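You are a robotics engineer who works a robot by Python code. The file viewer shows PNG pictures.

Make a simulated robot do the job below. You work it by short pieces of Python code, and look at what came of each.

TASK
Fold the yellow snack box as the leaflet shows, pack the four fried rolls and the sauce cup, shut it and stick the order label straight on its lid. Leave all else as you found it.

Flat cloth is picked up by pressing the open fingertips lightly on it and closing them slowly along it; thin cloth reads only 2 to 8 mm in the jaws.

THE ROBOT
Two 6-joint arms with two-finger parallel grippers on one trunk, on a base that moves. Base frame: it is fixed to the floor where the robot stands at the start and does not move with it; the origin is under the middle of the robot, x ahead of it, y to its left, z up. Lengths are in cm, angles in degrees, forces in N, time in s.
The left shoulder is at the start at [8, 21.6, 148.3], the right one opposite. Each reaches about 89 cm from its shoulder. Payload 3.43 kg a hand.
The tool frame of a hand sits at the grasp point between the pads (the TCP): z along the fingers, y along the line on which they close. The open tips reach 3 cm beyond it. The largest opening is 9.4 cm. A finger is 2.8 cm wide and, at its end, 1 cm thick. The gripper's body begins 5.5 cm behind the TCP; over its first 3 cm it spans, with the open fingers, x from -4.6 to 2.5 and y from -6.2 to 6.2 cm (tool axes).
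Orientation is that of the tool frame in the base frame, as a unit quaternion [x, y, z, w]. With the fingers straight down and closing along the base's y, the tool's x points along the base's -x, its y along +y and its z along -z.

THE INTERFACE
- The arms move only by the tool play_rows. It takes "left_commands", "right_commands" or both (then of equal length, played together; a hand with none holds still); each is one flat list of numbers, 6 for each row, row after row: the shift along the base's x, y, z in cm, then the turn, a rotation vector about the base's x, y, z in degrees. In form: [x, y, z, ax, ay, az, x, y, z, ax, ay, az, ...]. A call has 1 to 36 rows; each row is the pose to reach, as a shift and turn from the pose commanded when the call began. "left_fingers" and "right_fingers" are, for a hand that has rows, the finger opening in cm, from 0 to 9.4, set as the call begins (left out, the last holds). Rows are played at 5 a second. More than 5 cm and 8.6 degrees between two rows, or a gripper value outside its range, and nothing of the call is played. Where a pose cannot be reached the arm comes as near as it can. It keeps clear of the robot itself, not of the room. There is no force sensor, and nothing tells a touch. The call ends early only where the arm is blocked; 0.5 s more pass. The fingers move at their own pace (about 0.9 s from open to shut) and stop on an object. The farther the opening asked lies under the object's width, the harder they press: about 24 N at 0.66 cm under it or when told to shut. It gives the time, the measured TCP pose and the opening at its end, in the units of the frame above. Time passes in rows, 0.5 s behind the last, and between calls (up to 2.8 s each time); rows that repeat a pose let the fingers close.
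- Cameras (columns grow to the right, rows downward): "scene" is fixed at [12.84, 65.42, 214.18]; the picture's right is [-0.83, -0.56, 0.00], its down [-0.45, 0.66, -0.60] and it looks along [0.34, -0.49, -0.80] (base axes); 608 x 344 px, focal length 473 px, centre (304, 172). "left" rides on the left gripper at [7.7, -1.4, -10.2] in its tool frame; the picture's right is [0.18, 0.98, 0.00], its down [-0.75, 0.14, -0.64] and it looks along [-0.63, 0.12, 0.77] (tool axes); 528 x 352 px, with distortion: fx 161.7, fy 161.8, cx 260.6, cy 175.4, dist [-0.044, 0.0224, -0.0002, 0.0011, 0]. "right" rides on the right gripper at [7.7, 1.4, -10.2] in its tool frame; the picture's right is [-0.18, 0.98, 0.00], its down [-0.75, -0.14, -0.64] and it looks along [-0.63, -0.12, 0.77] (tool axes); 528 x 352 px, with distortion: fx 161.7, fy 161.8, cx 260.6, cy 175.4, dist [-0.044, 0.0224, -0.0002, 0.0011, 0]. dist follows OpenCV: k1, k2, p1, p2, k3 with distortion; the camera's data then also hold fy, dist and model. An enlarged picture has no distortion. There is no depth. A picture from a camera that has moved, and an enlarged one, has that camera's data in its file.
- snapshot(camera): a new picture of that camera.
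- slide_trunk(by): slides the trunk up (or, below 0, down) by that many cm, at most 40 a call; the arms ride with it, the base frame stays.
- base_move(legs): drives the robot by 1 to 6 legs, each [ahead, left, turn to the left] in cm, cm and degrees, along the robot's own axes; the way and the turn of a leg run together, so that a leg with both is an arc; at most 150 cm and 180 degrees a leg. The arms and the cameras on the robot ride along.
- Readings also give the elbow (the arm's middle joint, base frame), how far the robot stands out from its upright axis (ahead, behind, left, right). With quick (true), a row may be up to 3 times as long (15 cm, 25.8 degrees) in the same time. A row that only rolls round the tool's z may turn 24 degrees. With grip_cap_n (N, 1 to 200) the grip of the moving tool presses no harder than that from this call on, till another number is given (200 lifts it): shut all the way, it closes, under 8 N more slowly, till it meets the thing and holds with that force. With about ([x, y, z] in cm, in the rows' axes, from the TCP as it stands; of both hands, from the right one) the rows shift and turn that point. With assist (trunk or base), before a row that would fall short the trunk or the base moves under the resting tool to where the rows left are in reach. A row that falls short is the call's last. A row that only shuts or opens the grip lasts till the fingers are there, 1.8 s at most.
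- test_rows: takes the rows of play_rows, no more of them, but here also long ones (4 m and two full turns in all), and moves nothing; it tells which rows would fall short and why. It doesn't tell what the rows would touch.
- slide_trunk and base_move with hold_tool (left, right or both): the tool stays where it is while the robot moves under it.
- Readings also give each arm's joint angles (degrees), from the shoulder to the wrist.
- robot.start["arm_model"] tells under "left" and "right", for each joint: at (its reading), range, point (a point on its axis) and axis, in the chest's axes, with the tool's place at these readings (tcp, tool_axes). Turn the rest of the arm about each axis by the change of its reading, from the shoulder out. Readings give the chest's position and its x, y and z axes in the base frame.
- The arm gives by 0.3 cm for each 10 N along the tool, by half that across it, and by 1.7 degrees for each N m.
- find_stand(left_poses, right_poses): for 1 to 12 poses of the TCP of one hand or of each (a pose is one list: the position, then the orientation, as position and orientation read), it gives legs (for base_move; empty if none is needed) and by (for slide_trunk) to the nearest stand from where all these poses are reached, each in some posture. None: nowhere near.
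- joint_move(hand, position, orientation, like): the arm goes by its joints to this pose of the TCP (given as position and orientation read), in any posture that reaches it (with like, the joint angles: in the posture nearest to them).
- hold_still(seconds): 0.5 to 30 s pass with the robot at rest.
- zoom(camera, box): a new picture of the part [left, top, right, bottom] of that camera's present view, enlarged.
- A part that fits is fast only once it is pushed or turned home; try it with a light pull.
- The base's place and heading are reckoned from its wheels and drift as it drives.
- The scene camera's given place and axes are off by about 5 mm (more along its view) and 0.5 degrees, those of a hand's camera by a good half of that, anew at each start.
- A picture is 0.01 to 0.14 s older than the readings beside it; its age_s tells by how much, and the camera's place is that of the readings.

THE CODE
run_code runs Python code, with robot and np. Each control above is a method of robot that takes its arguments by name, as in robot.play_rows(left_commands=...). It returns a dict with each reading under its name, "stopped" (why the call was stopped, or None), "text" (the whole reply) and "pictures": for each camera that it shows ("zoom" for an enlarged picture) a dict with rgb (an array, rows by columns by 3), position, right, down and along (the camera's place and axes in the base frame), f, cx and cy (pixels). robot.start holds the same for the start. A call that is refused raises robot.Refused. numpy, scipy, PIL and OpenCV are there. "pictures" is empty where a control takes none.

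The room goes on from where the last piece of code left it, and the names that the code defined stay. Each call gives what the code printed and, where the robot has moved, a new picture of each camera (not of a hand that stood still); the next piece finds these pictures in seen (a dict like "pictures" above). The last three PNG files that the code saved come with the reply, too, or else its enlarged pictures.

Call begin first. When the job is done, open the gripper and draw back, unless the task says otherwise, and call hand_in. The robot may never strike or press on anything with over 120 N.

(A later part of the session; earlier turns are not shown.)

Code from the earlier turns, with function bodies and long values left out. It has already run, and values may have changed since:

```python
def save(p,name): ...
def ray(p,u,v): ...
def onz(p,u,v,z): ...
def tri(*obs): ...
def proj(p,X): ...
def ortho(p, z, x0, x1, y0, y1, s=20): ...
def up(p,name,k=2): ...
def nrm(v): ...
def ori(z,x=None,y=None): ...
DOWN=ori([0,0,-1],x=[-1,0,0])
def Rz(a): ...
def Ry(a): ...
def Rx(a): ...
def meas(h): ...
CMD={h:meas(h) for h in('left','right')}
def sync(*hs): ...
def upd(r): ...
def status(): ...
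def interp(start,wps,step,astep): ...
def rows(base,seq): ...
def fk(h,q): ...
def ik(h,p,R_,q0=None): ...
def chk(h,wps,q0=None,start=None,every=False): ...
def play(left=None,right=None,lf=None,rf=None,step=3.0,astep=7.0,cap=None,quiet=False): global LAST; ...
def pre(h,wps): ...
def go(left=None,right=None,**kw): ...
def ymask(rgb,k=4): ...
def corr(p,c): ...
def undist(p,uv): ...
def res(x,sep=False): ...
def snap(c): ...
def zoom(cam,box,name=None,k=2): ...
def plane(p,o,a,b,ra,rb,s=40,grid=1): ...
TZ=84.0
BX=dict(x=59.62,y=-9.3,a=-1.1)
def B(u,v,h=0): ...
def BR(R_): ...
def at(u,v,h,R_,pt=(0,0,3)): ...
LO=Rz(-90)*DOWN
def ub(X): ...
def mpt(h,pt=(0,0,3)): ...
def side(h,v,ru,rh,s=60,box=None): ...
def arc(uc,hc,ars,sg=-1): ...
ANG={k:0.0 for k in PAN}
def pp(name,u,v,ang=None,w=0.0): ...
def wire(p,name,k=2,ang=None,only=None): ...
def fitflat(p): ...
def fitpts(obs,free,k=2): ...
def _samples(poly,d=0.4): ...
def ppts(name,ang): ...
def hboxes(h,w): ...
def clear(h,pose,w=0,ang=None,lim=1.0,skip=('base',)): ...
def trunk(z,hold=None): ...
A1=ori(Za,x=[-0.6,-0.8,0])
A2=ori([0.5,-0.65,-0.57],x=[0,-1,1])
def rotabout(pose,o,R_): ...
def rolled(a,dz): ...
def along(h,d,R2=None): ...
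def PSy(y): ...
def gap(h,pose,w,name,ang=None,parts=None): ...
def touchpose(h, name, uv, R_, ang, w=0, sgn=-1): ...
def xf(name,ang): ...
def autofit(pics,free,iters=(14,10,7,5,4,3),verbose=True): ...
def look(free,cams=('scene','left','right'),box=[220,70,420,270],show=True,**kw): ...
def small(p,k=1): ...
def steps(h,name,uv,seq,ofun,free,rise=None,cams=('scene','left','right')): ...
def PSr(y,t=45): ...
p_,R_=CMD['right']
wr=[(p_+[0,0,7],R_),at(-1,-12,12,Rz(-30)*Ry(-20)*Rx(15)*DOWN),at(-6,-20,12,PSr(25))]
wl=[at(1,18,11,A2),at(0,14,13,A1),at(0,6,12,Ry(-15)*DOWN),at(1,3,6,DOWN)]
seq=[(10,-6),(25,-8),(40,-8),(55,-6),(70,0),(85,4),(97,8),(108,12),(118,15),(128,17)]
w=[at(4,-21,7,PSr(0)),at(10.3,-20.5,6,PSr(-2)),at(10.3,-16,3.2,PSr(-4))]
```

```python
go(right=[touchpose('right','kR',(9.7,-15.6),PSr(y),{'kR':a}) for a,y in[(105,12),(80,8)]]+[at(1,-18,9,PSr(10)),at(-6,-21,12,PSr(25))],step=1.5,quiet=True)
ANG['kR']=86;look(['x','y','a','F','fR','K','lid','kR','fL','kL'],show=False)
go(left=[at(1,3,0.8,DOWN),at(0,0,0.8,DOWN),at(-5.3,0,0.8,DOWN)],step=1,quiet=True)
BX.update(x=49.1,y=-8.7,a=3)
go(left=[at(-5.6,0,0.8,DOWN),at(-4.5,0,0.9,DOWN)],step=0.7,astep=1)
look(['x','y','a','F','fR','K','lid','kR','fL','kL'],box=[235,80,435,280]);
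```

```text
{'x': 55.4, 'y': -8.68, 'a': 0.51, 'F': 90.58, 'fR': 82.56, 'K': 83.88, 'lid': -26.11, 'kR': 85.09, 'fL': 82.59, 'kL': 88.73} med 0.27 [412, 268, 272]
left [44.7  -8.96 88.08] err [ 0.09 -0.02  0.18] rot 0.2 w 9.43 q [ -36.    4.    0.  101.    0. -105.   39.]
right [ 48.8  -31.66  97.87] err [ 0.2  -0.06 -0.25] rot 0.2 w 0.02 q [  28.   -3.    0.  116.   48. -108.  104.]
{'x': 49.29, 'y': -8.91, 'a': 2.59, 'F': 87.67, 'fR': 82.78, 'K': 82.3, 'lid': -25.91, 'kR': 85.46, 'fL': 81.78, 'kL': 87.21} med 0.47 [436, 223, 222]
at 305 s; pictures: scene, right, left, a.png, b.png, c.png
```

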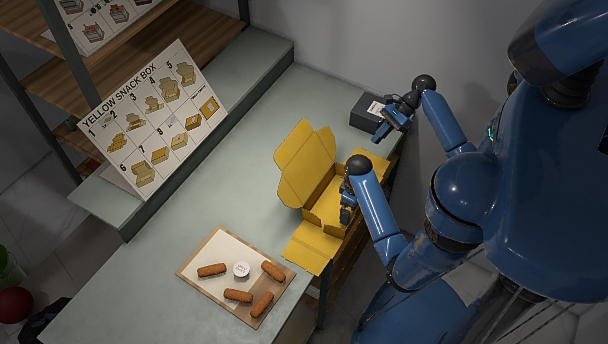

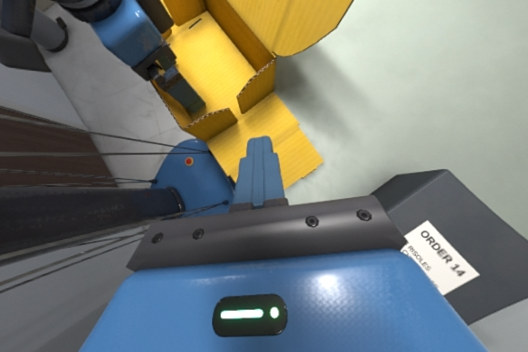

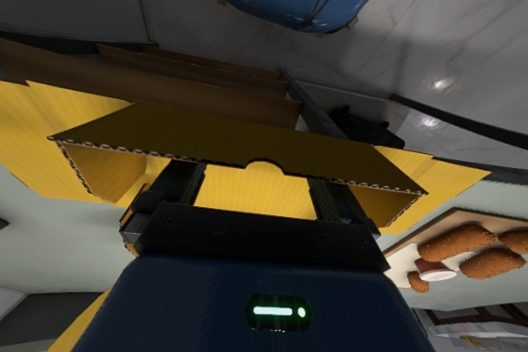

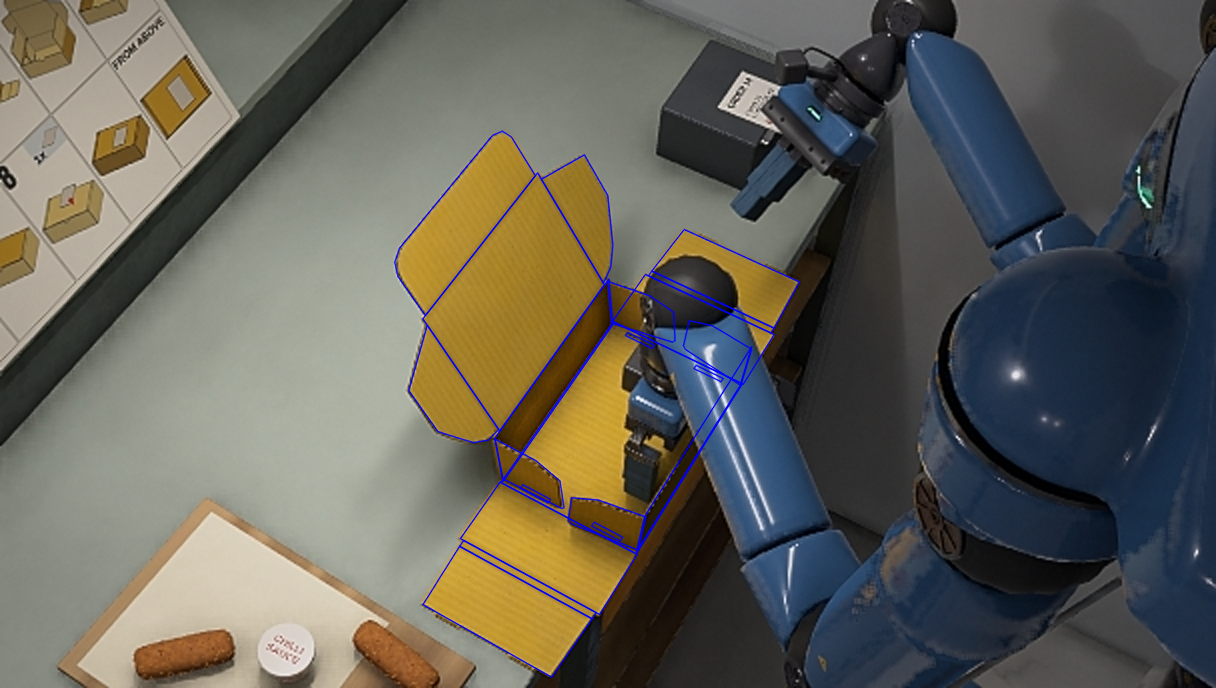

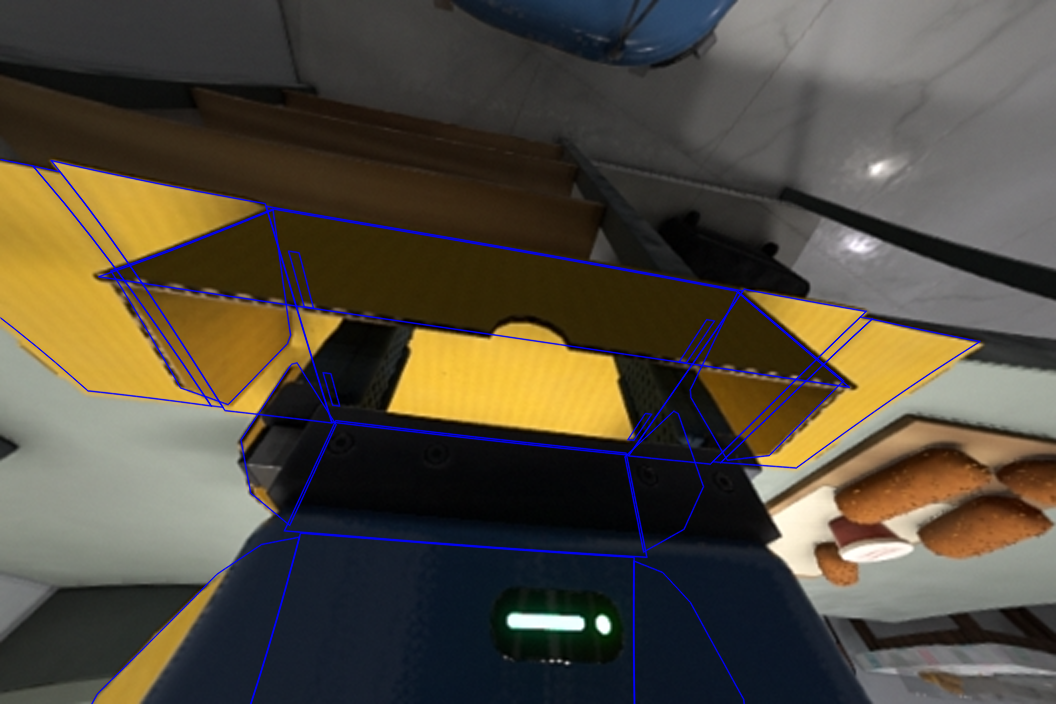

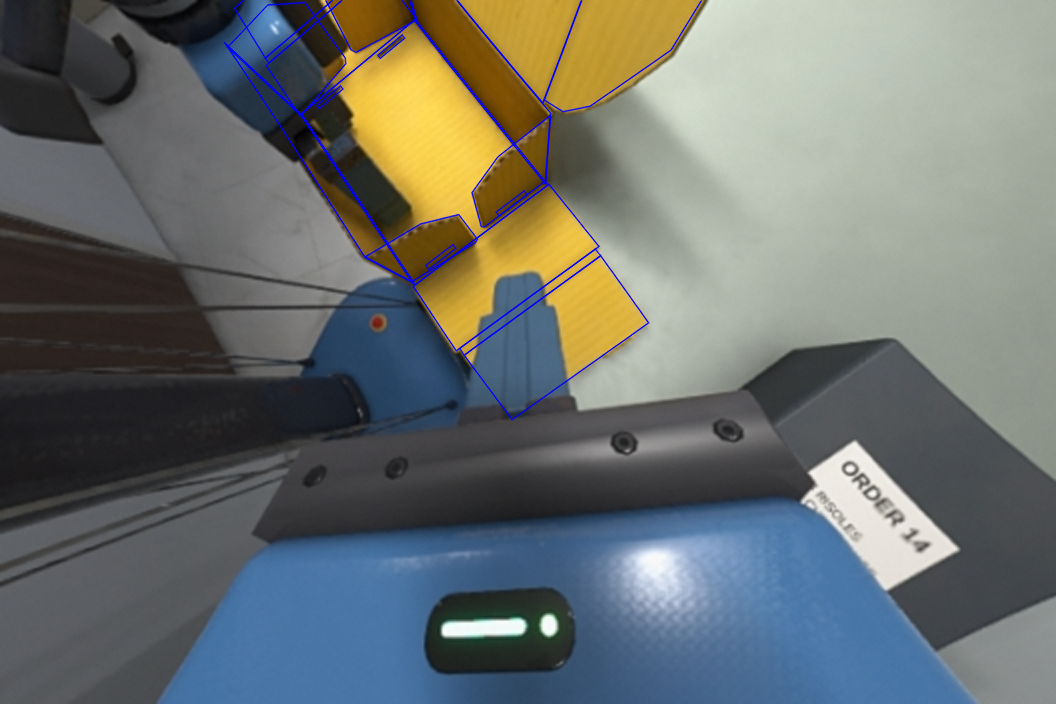

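```python
go(left=[at(-3,0,1.5,DOWN),at(0,0,3,DOWN)],quiet=True)
go(lf=6.5,quiet=True)
go(left=[at(0.8,2,3,Rz(-45)*DOWN),at(0.8,5.5,2,LO)],quiet=True)
print(clear('left',at(0.8,5.5,0.2,LO),6.5))
go(left=at(0.8,5.5,-0.3,LO),step=1)
look(['x','y','a','F','K','lid'],box=[235,80,435,280],show=False)
w=[at(-10,-23,8,PSr(45,35)),at(-11,-17,1,PSr(62,22)),at(-10,-16,-3,PSr(65,20)),at(-6.7,-16,-3,PSr(65,20))]
chk('right',w,every=True)
print([clear('right',x_) for x_ in w])
ws=[touchpose('right','oR',(u,-16),PSr(y,20),{'oR':a}) for a,u,y in[(10,-6.7,65),(20,-6.7,65),(30,-6.3,63),(42,-5.5,58),(54,-4.5,50),(66,-3.5,42),(78,-2.5,35),(88,-2,30)]]
for x_,a in zip(ws,[10,20,30,42,54,66,78,88]): print(a,ub(x_[0]+x_[1].apply([0,0,3])),clear('right',x_,ang={'oR':a}))
```

```text
['tip+/table 0.2', 'tip-/table 0.2']
left [50.06 -3.31 87.32] err [0.22 0.07 0.62] rot 0.4 w 6.5 q [ -25.    7.    0.   96.   -0. -103.  -62.]
right [ 48.78 -31.54  98.01] err [ 0.18  0.06 -0.11] rot 0.2 w 0.02 q [  28.   -3.    0.  116.   48. -108.  104.]
{'x': 49.41, 'y': -8.85, 'a': 2.46, 'F': 86.53, 'K': 82.09, 'lid': -24.97} med 0.26 [440, 111, 285]
[ 43.68 -32.83  95.92] [  38.  -14.    0.  120.   52. -103.  100.] 0.0
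[ 38.75 -34.06  93.72] [  51.  -22.    0.  120.   56. -102.   91.] 0.0
[ 37.75 -30.89  89.92] [ 52. -31.   0. 114.  62. -88.  84.] 0.0
[ 36.75 -27.71  86.12] [ 50. -36.   0. 106.  72. -75.  74.] 0.0
[ 37.61 -26.56  82.03] [ 42. -34.   0.  95.  81. -63.  67.] 0.0
[ 40.9  -26.42  82.03] [ 30. -31.   0.  93.  84. -53.  71.] 0.0
right end q [ 30. -31.   0.  93.  84. -53.  71.] worst 0.0 elbow [  0.81 -21.91 106.74] wrist [ 23.81 -35.31  89.04]
[[], ['tip+/table -0.3', 'fin+/table 0.7', 'tip-/table -0.3', 'fin-/table 0.7', 'motor/table -0.2'], ['tip+/table -4.3', 'fin+/table -3.4', 'car+/table -2.4', 'tip-/table -4.3', 'fin-/table -3.4', 'car-/table -2.4', 'body/table -2.6', 'motor/table -4.5', 'wrist/table -1.8'], ['tip+/table -4.3', 'fin+/table -3.4', 'car+/table -2.4', 'tip-/table -4.3', 'fin-/table -3.4', 'car-/table -2.4', 'body/table -2.6', 'motor/table -4.5', 'wrist/table -1.8']]
10 [ -6.7  -16.22  -0.71] ['tip+/oR 0.0', 'tip+/sR 0.2', 'tip+/iR 0.8', 'tip+/table -2.0', 'fin+/table -1.1', 'car+/table -0.1', 'tip-/oR 0.0', 'tip-/table -2.0', 'fin-/table -1.1', 'car-/table -0.1', 'body/table -0.3', 'motor/table -2.2', 'wrist/table 0.5']
20 [ -6.7  -16.3    0.21] ['tip+/oR 0.2', 'tip+/sR 0.4', 'tip+/iR 0.7', 'tip+/table -1.1', 'fin+/table -0.2', 'car+/table 0.8', 'tip-/oR 0.0', 'tip-/sR 0.8', 'tip-/table -1.1', 'fin-/table -0.2', 'car-/table 0.8', 'body/table 0.6', 'motor/table -1.3']
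30 [ -6.3  -16.21   1.14] ['tip+/oR 0.4', 'tip+/sR 0.5', 'tip+/iR 0.8', 'tip+/table -0.2', 'fin+/table 0.8', 'tip-/oR 0.0', 'tip-/sR 0.6', 'tip-/table -0.2', 'fin-/table 0.8', 'motor/table -0.4']
42 [ -5.5  -15.84   2.29] ['tip+/oR 0.5', 'tip+/sR 0.7', 'tip+/iR 0.8', 'tip+/table 1.0', 'fin+/sR 0.9', 'fin+/iR 0.9', 'tip-/oR 0.0', 'tip-/sR 0.4', 'tip-/iR 0.7', 'tip-/table 1.0', 'fin-/oR 0.7', 'fin-/sR 0.9', 'fin-/iR 0.9', 'motor/table 0.8']
54 [ -4.5  -15.21   3.35] ['tip+/oR 0.6', 'tip+/sR 0.8', 'tip-/oR 0.0', 'tip-/sR 0.5', 'tip-/iR 0.8', 'fin-/oR 0.7', 'fin-/sR 0.6', 'fin-/iR 0.6']
66 [ -3.5  -14.24   4.3 ] ['tip+/oR 0.5', 'tip+/sR 0.8', 'tip-/oR 0.0', 'tip-/sR 0.5', 'tip-/iR 0.9']
78 [ -2.5  -12.91   5.01] ['tip+/oR 0.4', 'tip+/sR 0.5', 'tip-/fR 0.8', 'tip-/oR 0.0', 'tip-/sR 0.3', 'tip-/iR 0.9']
88 [ -2.   -11.87   5.31] ['tip+/fR 0.3', 'tip+/oR 0.4', 'tip+/sR 0.5', 'tip-/fR -0.1', 'tip-/oR 0.0', 'tip-/sR 0.2', 'tip-/iR 0.9']
at 311 s; pictures: scene, left, 466_zoom.png
```

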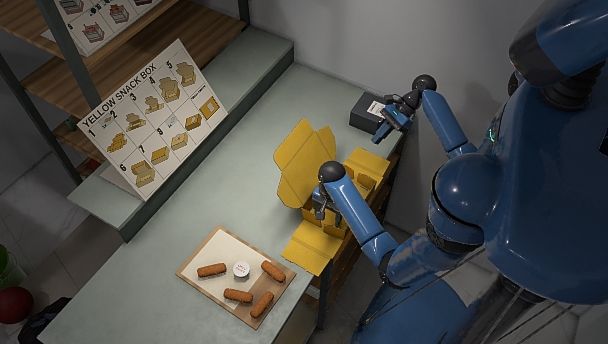

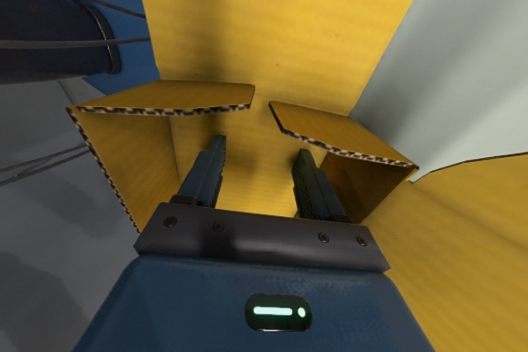

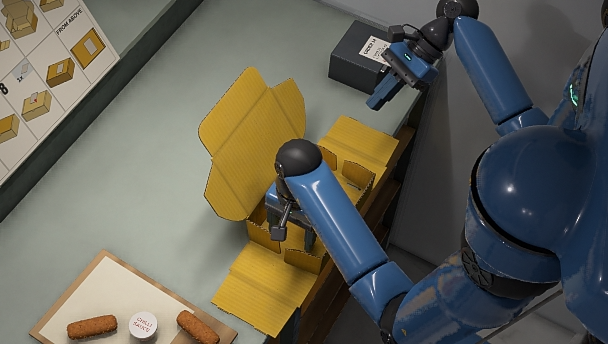

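```python
_clear0=clear
def env(h,pose,w=0,lim=1.0):
    p,R_=pose;out=[]
    for bn,bx in hboxes(h,w).items():
        C=np.array([[x,y,z] for x in np.linspace(*bx[0],3) for y in np.linspace(*bx[1],4) for z in np.linspace(*bx[2],5)]);W=R_.apply(C)+p
        d=np.maximum(W[:,2]-TZ,(44.35-0.055*(W[:,1]+9))-W[:,0]).min()
        if d<lim: out.append('%s/table %.1f'%(bn,d))
        for n,lo,hi in OBST:
            d=np.maximum(np.array(lo)-W,W-np.array(hi)).max(1).min()
            if d<lim: out.append('%s/%s %.1f'%(bn,n,d))
    return out
OBST=[('printer',(53,-54,80),(65.5,-40.7,91.3)),('label',(49.5,-52,90),(60,-43.5,91.8)),('tray',(47.5,18.2,80),(78,39,84.8)),('food',(49,19.5,80),(73,36,88.5)),('wall',(0,-70,0),(120,-60,200)),('ledge',(98,-62,80),(130,40,94))]
def clear(h,pose,w=0,ang=None,lim=1.0,skip=('base',)):
    return [s for s in _clear0(h,pose,w,ang,lim,skip) if '/table' not in s]+env(h,pose,w,lim)
def test(h,wps):
    r=robot.test_rows(**{h+'_commands':rows(CMD[h],interp(CMD[h],wps,12,25))});print([l for l in r['text'].split('\n') if not l.startswith(('time','left_','right_'))])
print([env('right',x_) for x_ in w+ws]);test('right',w+ws)
```

```text
[[], [], [], [], [], [], [], ['tip+/table 1.0'], [], [], [], []]
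["right hand would fall short: row 1, 2, 3, 4, 5, 6, 7, 8, 9, 10, 11 (row 1: the arm would meet the robot's body; short by 4.9 cm and 9.0 degrees; another posture of the arm reaches the last pose; with assist the robot looks for a place from which the rows are in reach)"]
at 311 s; pictures: scene
```

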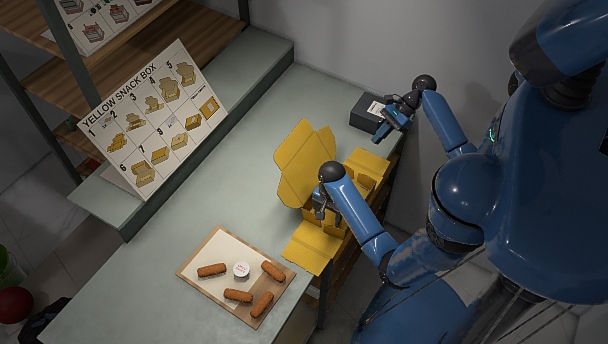

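```python
T55=Ry(-55)*DOWN
FR=Rz(8)*T55
w=[at(-2,-20,16,Rz(-30)*Ry(-25)*Rx(20)*DOWN),at(-6,-17,12,Ry(-40)*DOWN),at(-11,-16,3,FR),at(-10,-16,-3.2,FR),at(-6.9,-16,-3.2,FR)]
aa=[(8,-6.9),(20,-6.9),(30,-6.5),(42,-5.8),(54,-5.2),(66,-5),(78,-5),(88,-5)]
ws=[touchpose('right','oR',(u,-15.7),FR,{'oR':a}) for a,u in aa]
print([clear('right',x_) for x_ in w])
for x_,(a,u) in zip(ws,aa): print(a,ub(x_[0]+x_[1].apply([0,0,3])),clear('right',x_,ang={'oR':a},lim=0.6))
chk('right',w+ws);test('right',w+ws)
```

```text
[[], [], [], [], ['tip-/oR 1.0']]
8 [ -6.9  -15.94  -1.24] ['tip+/oR 0.0', 'tip-/oR 0.0']
20 [ -6.9  -16.13  -0.21] ['tip+/oR 0.0', 'tip-/oR 0.2']
30 [ -6.5  -16.22   0.52] ['tip+/oR 0.0', 'tip-/oR 0.4']
42 [ -5.8  -16.14   1.51] ['tip+/oR 0.0', 'tip+/sR 0.5', 'fin+/oR 0.2', 'fin+/sR 0.5', 'tip-/oR 0.5', 'fin-/oR 0.5']
54 [ -5.2  -15.95   2.44] ['tip+/oR 0.5', 'tip+/sR 0.5', 'fin+/oR 0.0', 'fin+/sR 0.2']
66 [ -5.   -14.85   3.69] ['tip+/oR 0.4', 'tip+/sR 0.4', 'tip+/iR 0.5', 'fin+/oR 0.0', 'fin+/sR -0.1', 'fin+/iR 0.2']
78 [ -5.   -13.42   4.59] ['tip+/oR 0.3', 'tip+/sR 0.3', 'tip+/iR 0.3', 'fin+/oR 0.0', 'fin+/sR -0.2', 'fin+/iR -0.2']
88 [ -5.   -12.11   5.01] ['tip+/fR 0.1', 'tip+/oR 0.0', 'tip+/sR 0.1', 'tip+/iR 0.2', 'fin+/F 0.4', 'fin+/fR 0.4', 'fin+/oR 0.1', 'fin+/sR -0.0', 'fin+/iR -0.1']
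right end q [-22. -36.   0. 122. -18. -33.  22.] worst 0.0 elbow [ -3.05 -36.59 108.4 ] wrist [ 26.01 -24.64 102.49]
['every row is in reach']
at 311 s; pictures: scene
```

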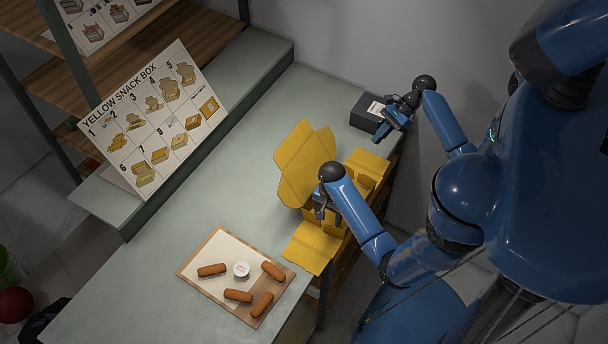

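```python
go(right=w[:4],quiet=True);go(right=w[4],step=1)
ims=[]
for a,u,y in[(8,-6.9,8),(20,-6.9,8),(30,-6.5,10),(42,-5.8,14),(54,-5,18),(66,-4.5,20),(76,-4.2,22),(85,-4,22)]:
    x_=touchpose('right','oR',(u,-15.7),Rz(y)*T55,{'oR':a});b0=dict(BX)
    go(right=x_,step=0.8,quiet=True);ANG['oR']=a;print(a,meas('right')[0]-CMD['right'][0],end=' ')
    pics=look(['x','y','a','oR','F','K','lid','fR','kR'],show=False,box=[270,100,420,250])
    if np.hypot(BX['x']-b0['x'],BX['y']-b0['y'])>0.45 or abs(BX['a']-b0['a'])>1.5: print('blank moved');break
wire(pics[0],'a.png');wire(pics[2],'b.png')
```

```text
left [50.06 -3.34 87.32] err [0.22 0.04 0.62] rot 0.4 w 6.5 q [ -25.    7.    0.   96.   -0. -103.  -62.]
right [ 40.92 -25.61  82.32] err [ 0.13 -0.04 -0.2 ] rot 0.3 w 0.02 q [ -6. -36.   0. 106.  14. -16. -16.]
8 [ 0.13 -0.06 -0.16] {'x': 49.42, 'y': -8.84, 'a': 2.54, 'oR': 8.13, 'F': 86.84, 'K': 82.02, 'lid': -24.74, 'fR': 83.24, 'kR': 76.89} med 0.44 [384, 124, 84]
20 [ 0.12  0.17 -0.13] {'x': 49.55, 'y': -8.9, 'a': 2.93, 'oR': 18.4, 'F': 86.71, 'K': 82.33, 'lid': -25.19, 'fR': 81.53, 'kR': 78.8} med 0.51 [394, 126, 92]
30 [ 0.1   0.06 -0.16] {'x': 49.79, 'y': -9.05, 'a': 4.25, 'oR': 24.84, 'F': 86.83, 'K': 82.13, 'lid': -25.42, 'fR': 81.01, 'kR': 77.77} med 0.47 [387, 119, 89]
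42 [ 0.21  0.04 -0.18] {'x': 50.19, 'y': -8.94, 'a': 7.3, 'oR': 36.46, 'F': 86.53, 'K': 82.08, 'lid': -26.07, 'fR': 79.86, 'kR': 78.65} med 0.56 [382, 132, 71]
blank moved
at 322 s; pictures: scene, right, left, a.png, b.png
```

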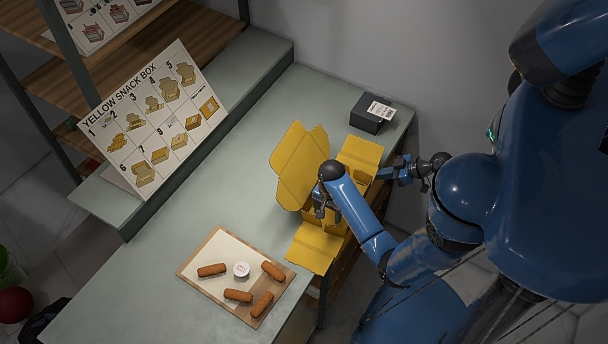

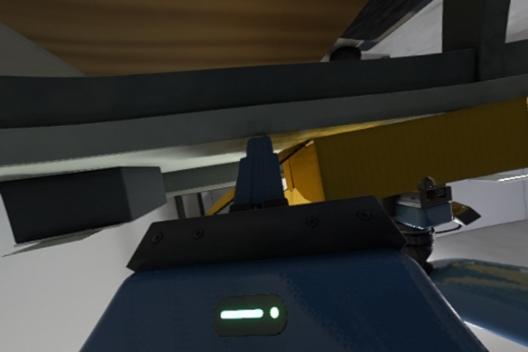

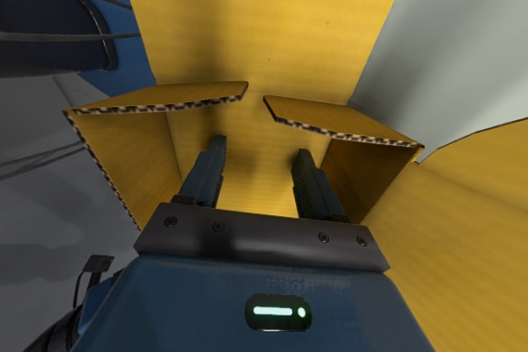

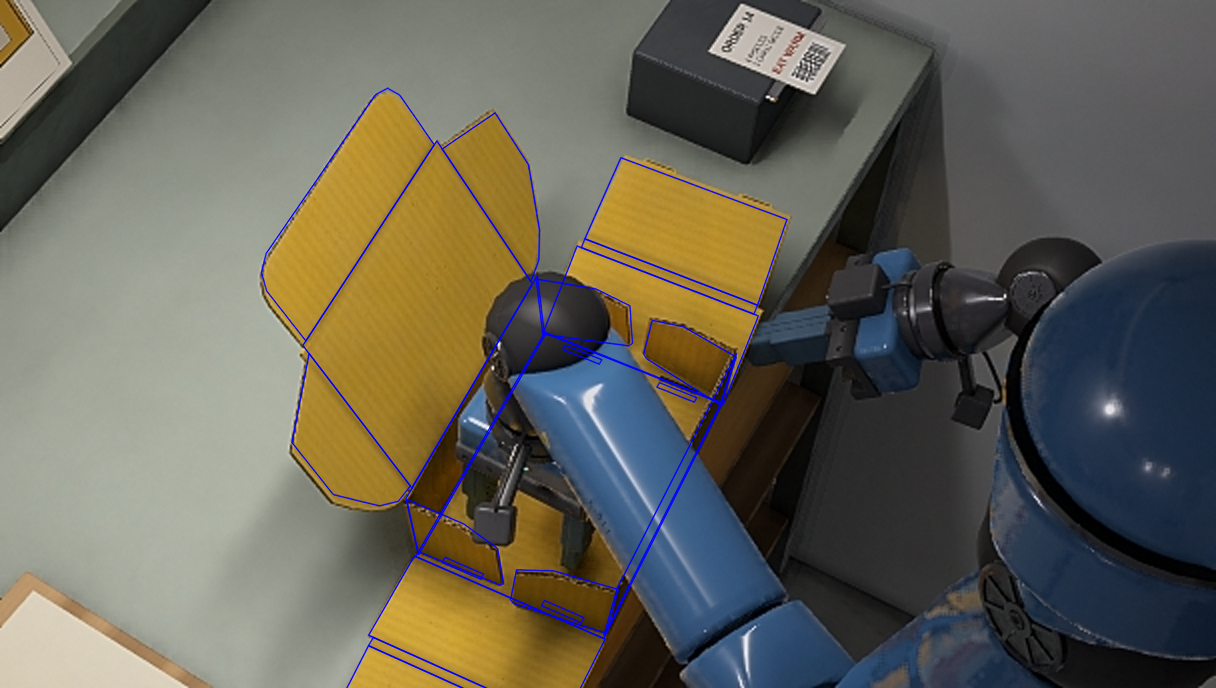

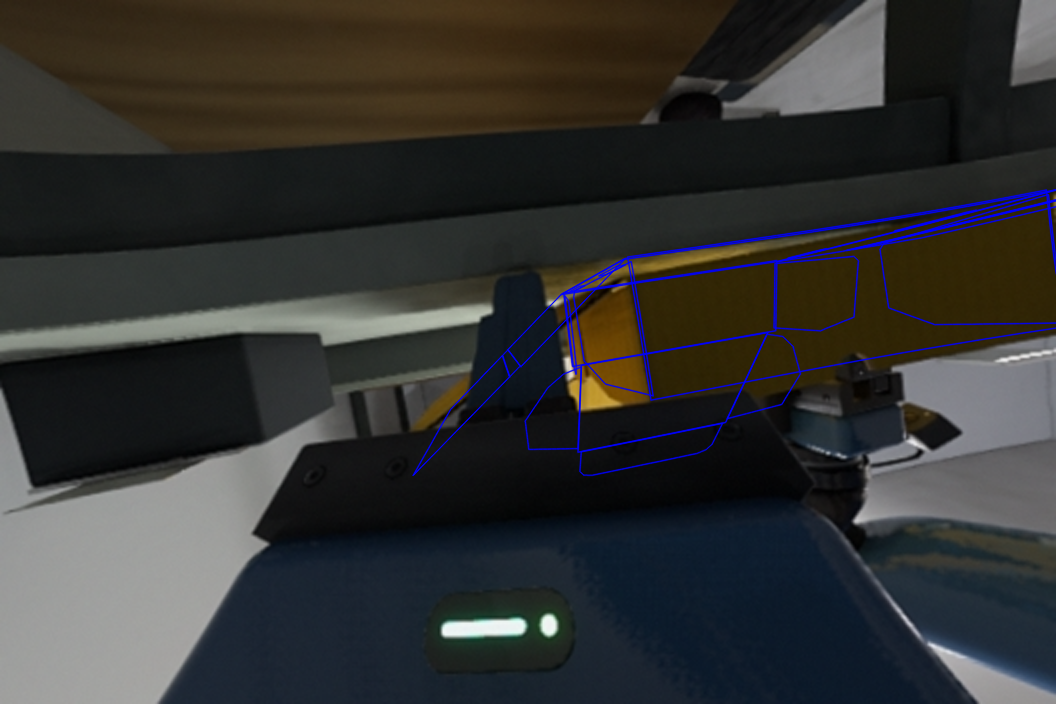

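```python
p_,R_=CMD['left']
go(left=[(p_+[0,0,2.5],R_),at(0,-4,2.6,LO)],step=1.5,quiet=True)
go(left=at(0,-4,-0.4,LO),step=0.7)
pics=look(['x','y','a','oR','F','K','lid','fR','kR','fL','kL'],box=[270,100,420,250])
print(mpt('right'))
```

```text
left [ 51.01 -13.    87.23] err [ 0.31 -0.09  0.63] rot 0.3 w 6.48 q [ -36.   16.    0.   84.    0. -100.  -47.]
right [ 43.1  -26.27  87.22] err [ 0.25 -0.02 -0.12] rot 0.3 w 0.02 q [  8. -34.   0. 115.  38. -35. -49.]
{'x': 50.47, 'y': -8.68, 'a': 10.13, 'oR': 36.64, 'F': 84.43, 'K': 83.94, 'lid': -27.95, 'fR': 75.2, 'kR': 79.79, 'fL': 79.16, 'kL': 89.25} med 0.55 [361, 65, 92]
[ -7.92 -15.67   1.49]
at 326 s; pictures: scene, left, a.png, b.png, c.png
```

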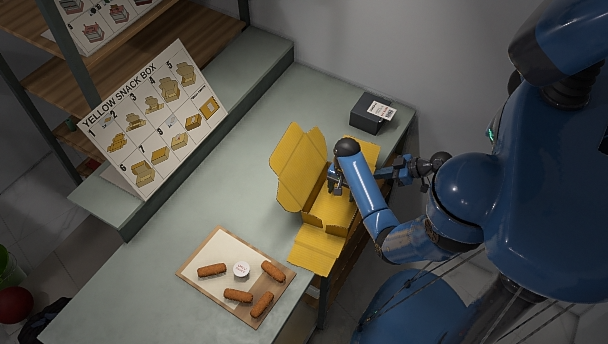

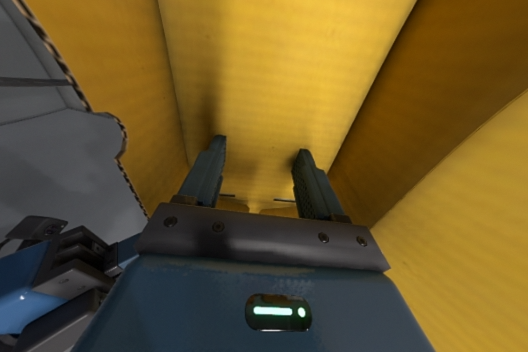

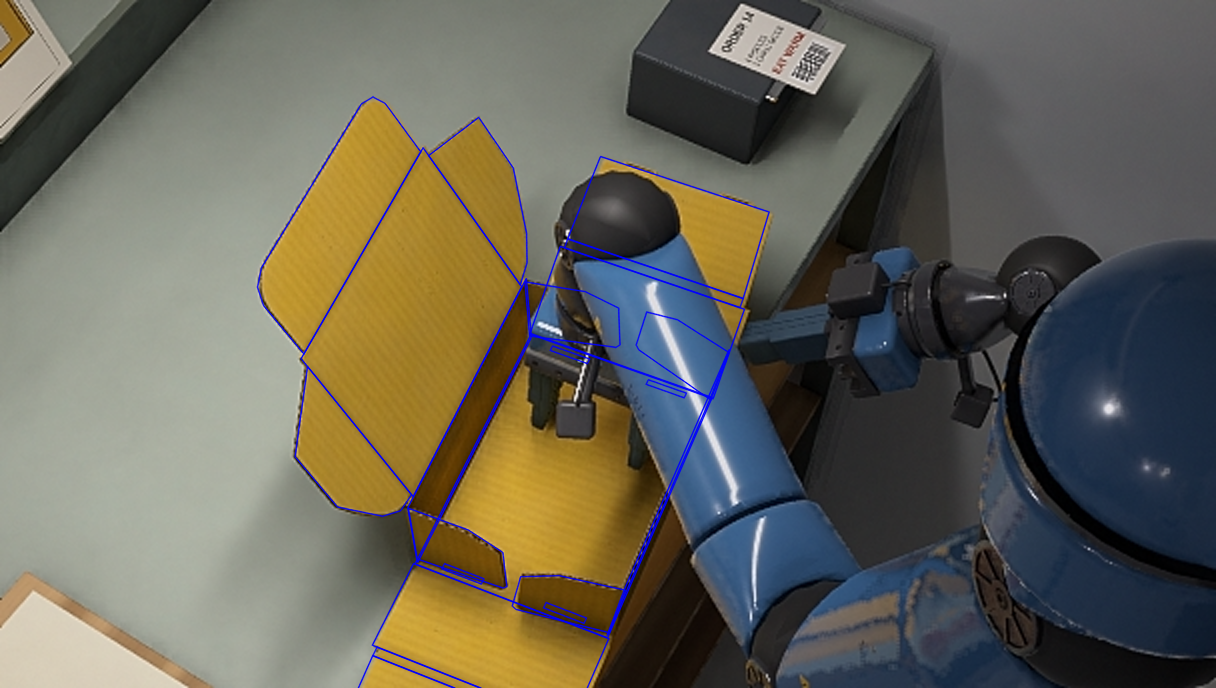

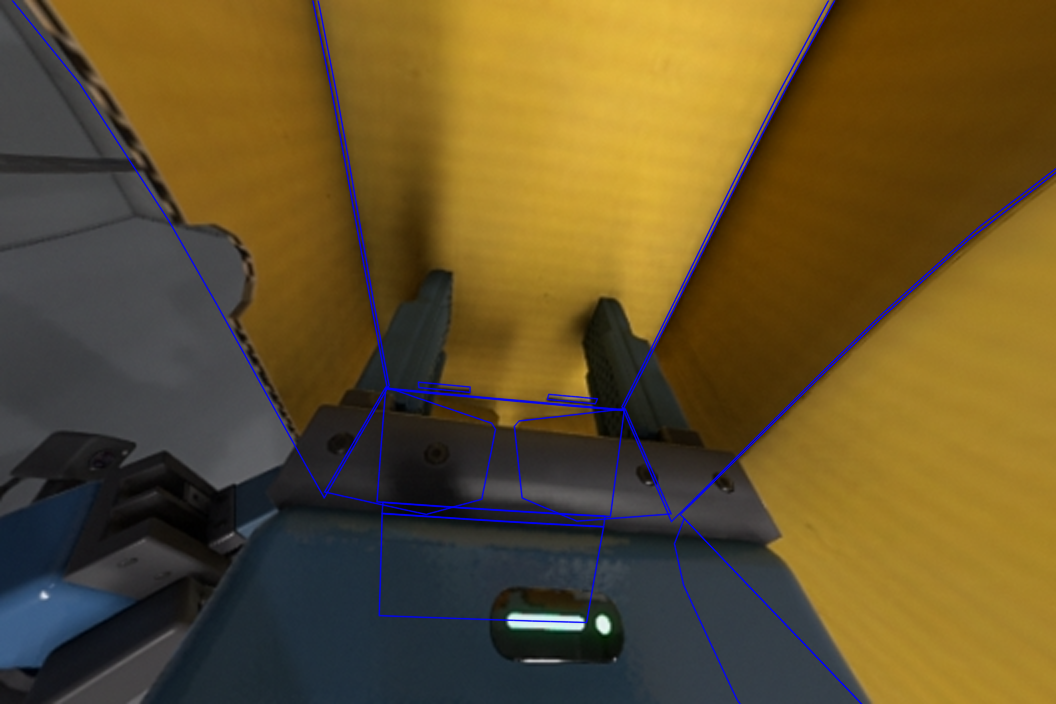

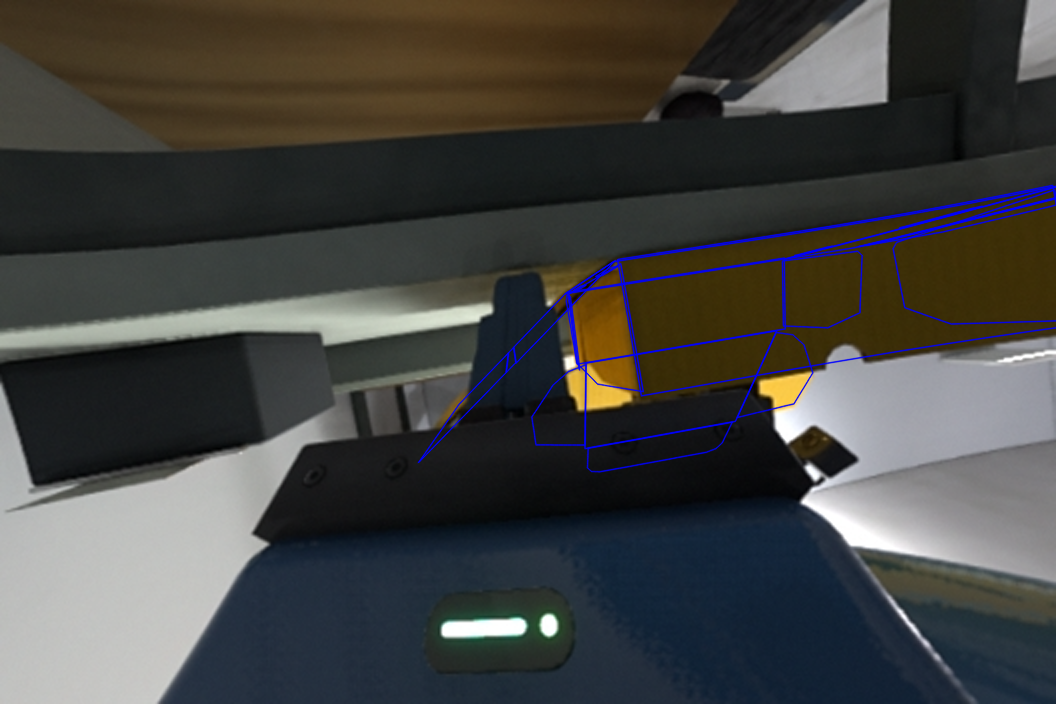

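```python
CP=(-1.4,0.9,3);c=mpt('right',CP);print(c)
F85=Rz(2)*Ry(-87)*DOWN
w=[at(c[0]+0.1,c[1],c[2]+0.15,Rz(3)*Ry(-70)*DOWN,CP),at(c[0]+0.3,c[1],c[2]+0.25,F85,CP),at(c[0]+2.3,c[1],c[2]+0.3,Rz(4)*F85,CP)]
print([clear('right',x_,lim=0.6) for x_ in w]);chk('right',w);test('right',w)
```

```text
[ -7.25 -14.66   2.63]
[['tip+/oR 0.0', 'tip-/oR 0.6', 'tip+/table 0.2', 'tip-/table 0.2'], ['tip+/oR 0.0', 'tip-/oR 0.5', 'tip+/table 0.1', 'tip-/table 0.1'], ['tip+/oR -0.0', 'tip-/oR 0.5', 'tip+/table 0.1', 'fin+/table 0.2', 'tip-/table 0.1', 'fin-/table 0.2']]
right end q [   8.  -28.    0.   87.  136.  -36. -143.] worst 0.0 elbow [  0.6  -27.82 106.1 ] wrist [ 25.81 -31.39  86.77]
['every row is in reach']
at 326 s; pictures: scene
```

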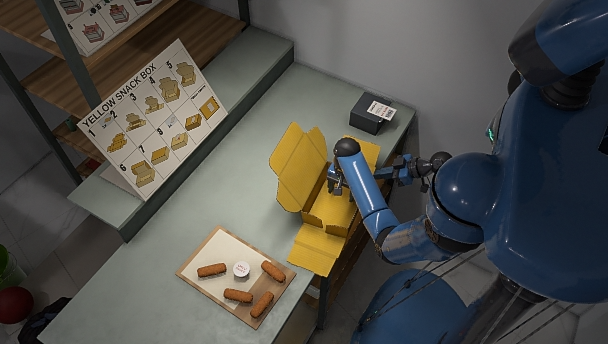

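```python
w=[at(c[0]+0.1,c[1]+0.2,c[2]+0.45,Rz(3)*Ry(-70)*DOWN,CP),at(c[0]+0.25,c[1]+0.4,c[2]+0.9,F85,CP),at(c[0]+2.3,c[1]+0.4,c[2]+0.9,Rz(4)*F85,CP)]
go(right=w,step=0.6,astep=3)
ANG['oR']=45
pics=look(['x','y','a','oR','F','K','lid','fR','kR'],box=[270,100,420,250]);print(mpt('right',CP))
```

```text
PRECHECK
  right
  (array([ 43.1, -25.6,  86.5]), array([   2.,  -34.,    0.,   98.,  134.,  -20., -139.]), 0.0)
Traceback (most recent call last):
  File "code71", line 3, in <module>
    go(right=w,step=0.6,astep=3)
    ~~^^^^^^^^^^^^^^^^^^^^^^^^^^
  File "code11", line 16, in go
    print('PRECHECK',h,*b[:3],sep='\n  ');raise RuntimeError('precheck')
                                          ^^^^^^^^^^^^^^^^^^^^^^^^^^^^^^
RuntimeError: precheck
at 326 s; pictures: none, as the robot has not moved
```

```python
F75=Rz(10)*Ry(-76)*DOWN
w=[at(c[0]+0.1,c[1]+0.2,c[2]+0.4,Rz(10)*Ry(-66)*DOWN,CP),at(c[0]+0.25,c[1]+0.4,c[2]+0.8,F75,CP),at(c[0]+2.3,c[1]+0.4,c[2]+0.6,F75,CP)]
print([clear('right',x_,lim=0.6) for x_ in w]);chk('right',w,every=True);test('right',w)
go(right=w,step=0.6,astep=2.5)
ANG['oR']=45
pics=look(['x','y','a','oR','F','K','lid','fR','kR'],box=[270,100,420,250]);print(mpt('right',CP))
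```

```text
[['tip+/oR -0.1', 'tip-/oR 0.2', 'tip+/table 0.5', 'tip-/table 0.5'], ['tip+/oR -0.3', 'tip-/oR -0.1'], ['tip+/oR -0.6', 'fin+/oR 0.4', 'tip-/oR -0.2', 'tip-/sR 0.3', 'fin-/oR 0.3', 'fin-/sR 0.6', 'tip+/table 0.5', 'tip-/table 0.5']]
[ 43.18 -26.16  86.97] [ 14. -34.   0. 108.  71. -33. -83.] 0.0
[ 43.35 -25.92  86.8 ] [  16.  -33.    0.  100.   98.  -35. -110.] 0.0
[ 45.36 -25.56  86.6 ] [  12.  -30.    0.   99.   99.  -31. -109.] 0.0
right end q [  12.  -30.    0.   99.   99.  -31. -109.] worst 0.0 elbow [ -0.81 -26.58 106.79] wrist [ 26.69 -32.4   91.56]
['every row is in reach']
left [ 51.05 -12.96  87.45] err [ 0.35 -0.05  0.85] rot 0.6 w 6.44 q [ -36.   16.    0.   84.   -0. -100.  -47.]
right [ 45.45 -25.55  86.49] err [ 0.09  0.01 -0.11] rot 0.3 w 0.02 q [  12.  -30.    0.   99.   99.  -31. -109.]
{'x': 50.49, 'y': -8.6, 'a': 10.43, 'oR': 44.87, 'F': 80.24, 'K': 83.22, 'lid': -26.94, 'fR': 84.37, 'kR': 83.13} med 0.48 [355, 78, 89]
[ -4.97 -14.33   3.11]
at 329 s; pictures: scene, right, a.png, b.png, c.png
```

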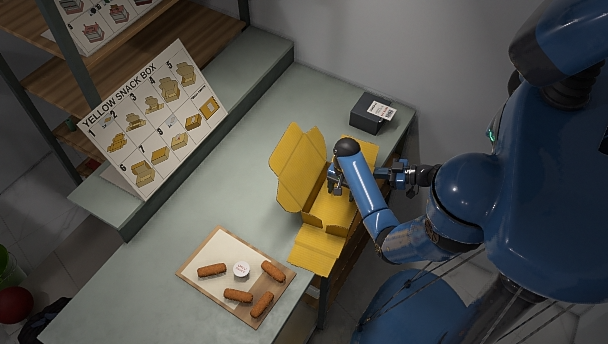

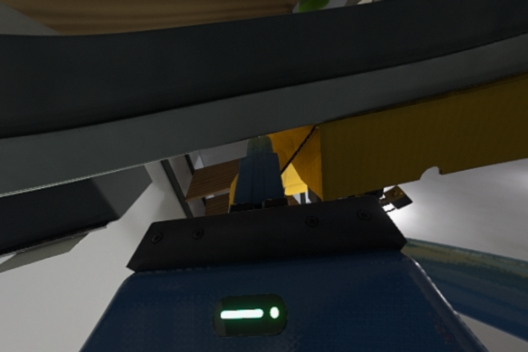

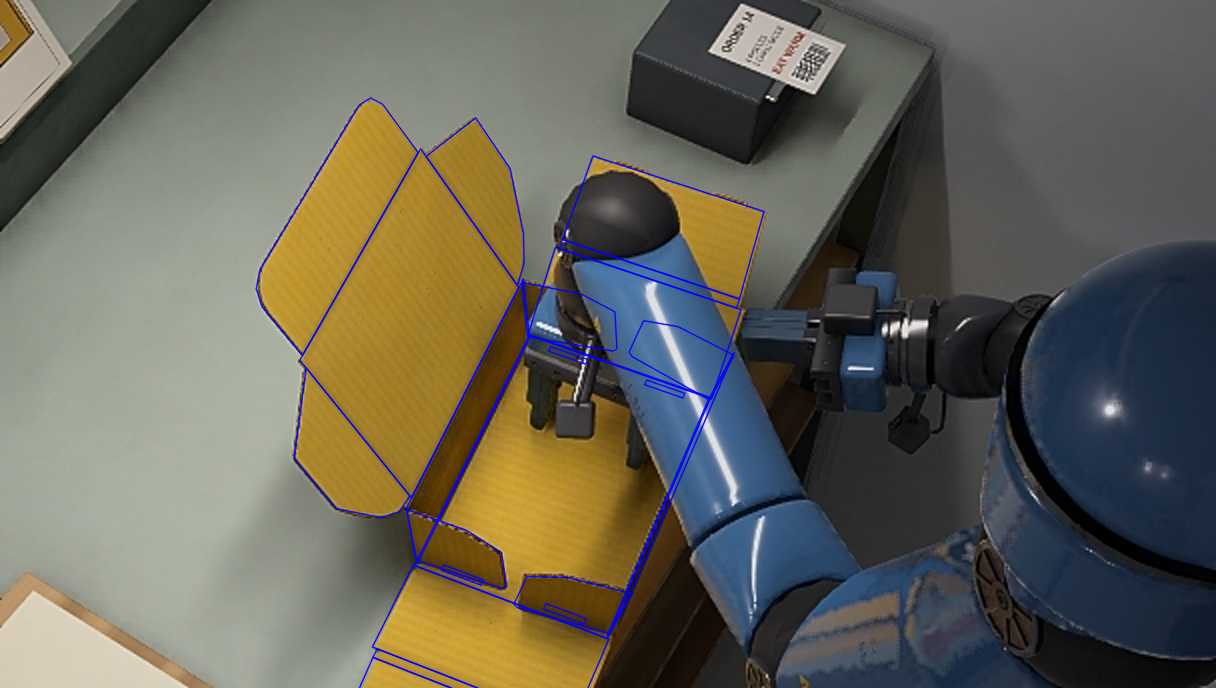

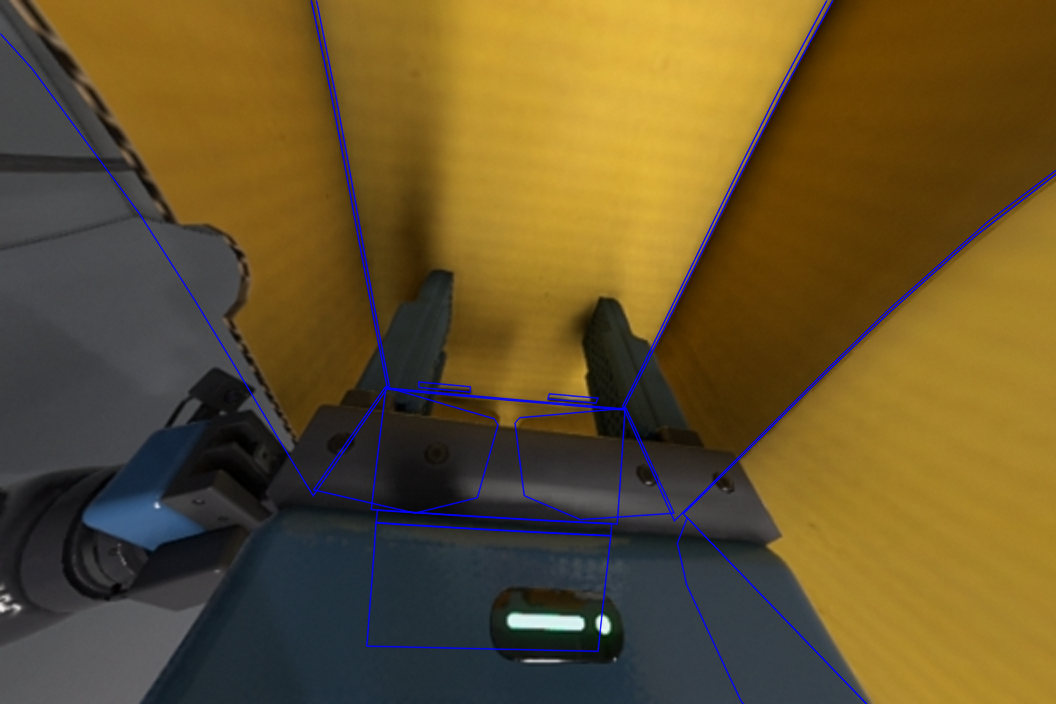

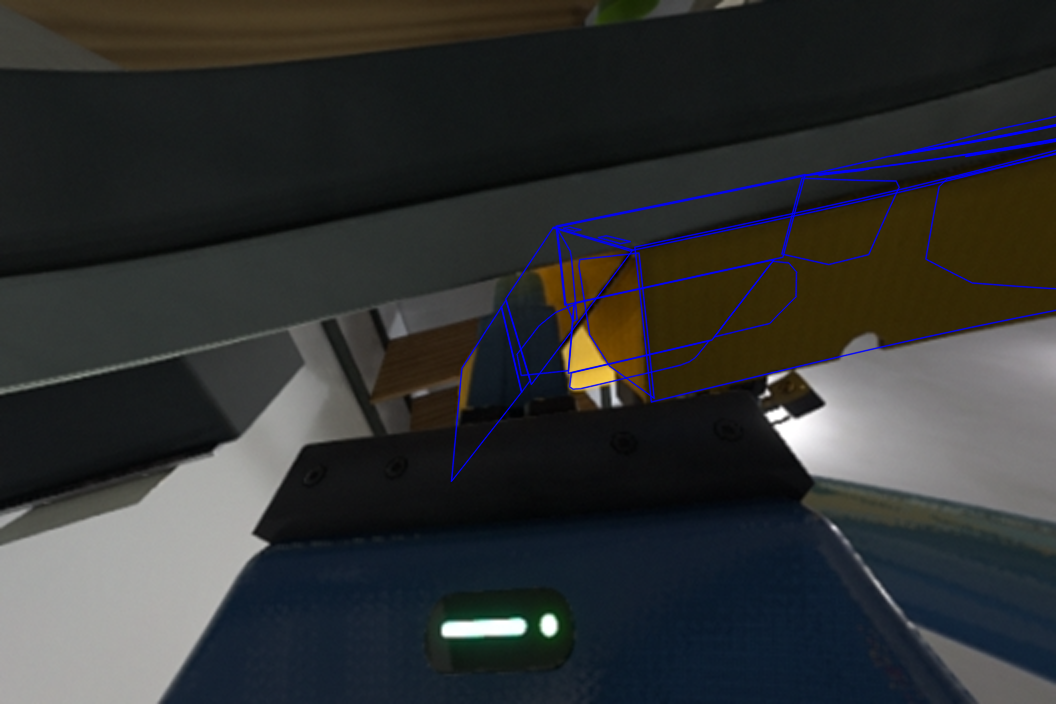

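```python
ANG['F']=85
for a,u,y in[(54,-5.4,10),(63,-5.2,12),(72,-5,14),(80,-5,16),(87,-5,16)]:
    x_=touchpose('right','oR',(u,-15.3),Rz(y)*Ry(-76)*DOWN,{'oR':a});b0=dict(BX)
    go(right=x_,step=0.6,quiet=True);ANG['oR']=a;print(a,meas('right')[0]-CMD['right'][0],meas('left')[0]-CMD['left'][0],end=' ')
    pics=look(['x','y','a','oR','F','K','lid','iR'],show=False,box=[270,100,420,250])
    if np.hypot(BX['x']-b0['x'],BX['y']-b0['y'])>0.45 or abs(BX['a']-b0['a'])>1.5: print('blank moved');break
wire(pics[0],'a.png');wire(pics[2],'b.png');up(pics[1],'c.png')
```

```text
54 [ 0.21  0.04 -0.05] [ 0.34 -0.05  0.85] {'x': 50.49, 'y': -8.63, 'a': 10.42, 'oR': 55.06, 'F': 82.33, 'K': 83.26, 'lid': -27.06, 'iR': -4.16} med 0.53 [348, 80, 77]
63 [ 0.2   0.08 -0.18] [ 0.34 -0.05  0.85] {'x': 50.48, 'y': -8.63, 'a': 10.44, 'oR': 63.98, 'F': 82.14, 'K': 83.23, 'lid': -27.04, 'iR': 0.32} med 0.53 [343, 78, 77]
72 [ 0.24  0.05 -0.22] [ 0.34 -0.05  0.85] {'x': 50.49, 'y': -8.63, 'a': 10.44, 'oR': 72.7, 'F': 80.04, 'K': 83.3, 'lid': -27.12, 'iR': 1.4} med 0.49 [342, 78, 68]
80 [ 0.21  0.02 -0.13] [ 0.34 -0.05  0.85] {'x': 50.49, 'y': -8.67, 'a': 10.52, 'oR': 79.85, 'F': 82.56, 'K': 83.77, 'lid': -27.96, 'iR': 6.85} med 0.52 [341, 80, 74]
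87 [ 0.16 -0.03 -0.3 ] [ 0.34 -0.05  0.85] {'x': 50.53, 'y': -8.7, 'a': 10.64, 'oR': 85.54, 'F': 82.38, 'K': 83.99, 'lid': -28.13, 'iR': -0.16} med 0.51 [331, 77, 83]
at 333 s; pictures: scene, right, a.png, b.png, c.png
```

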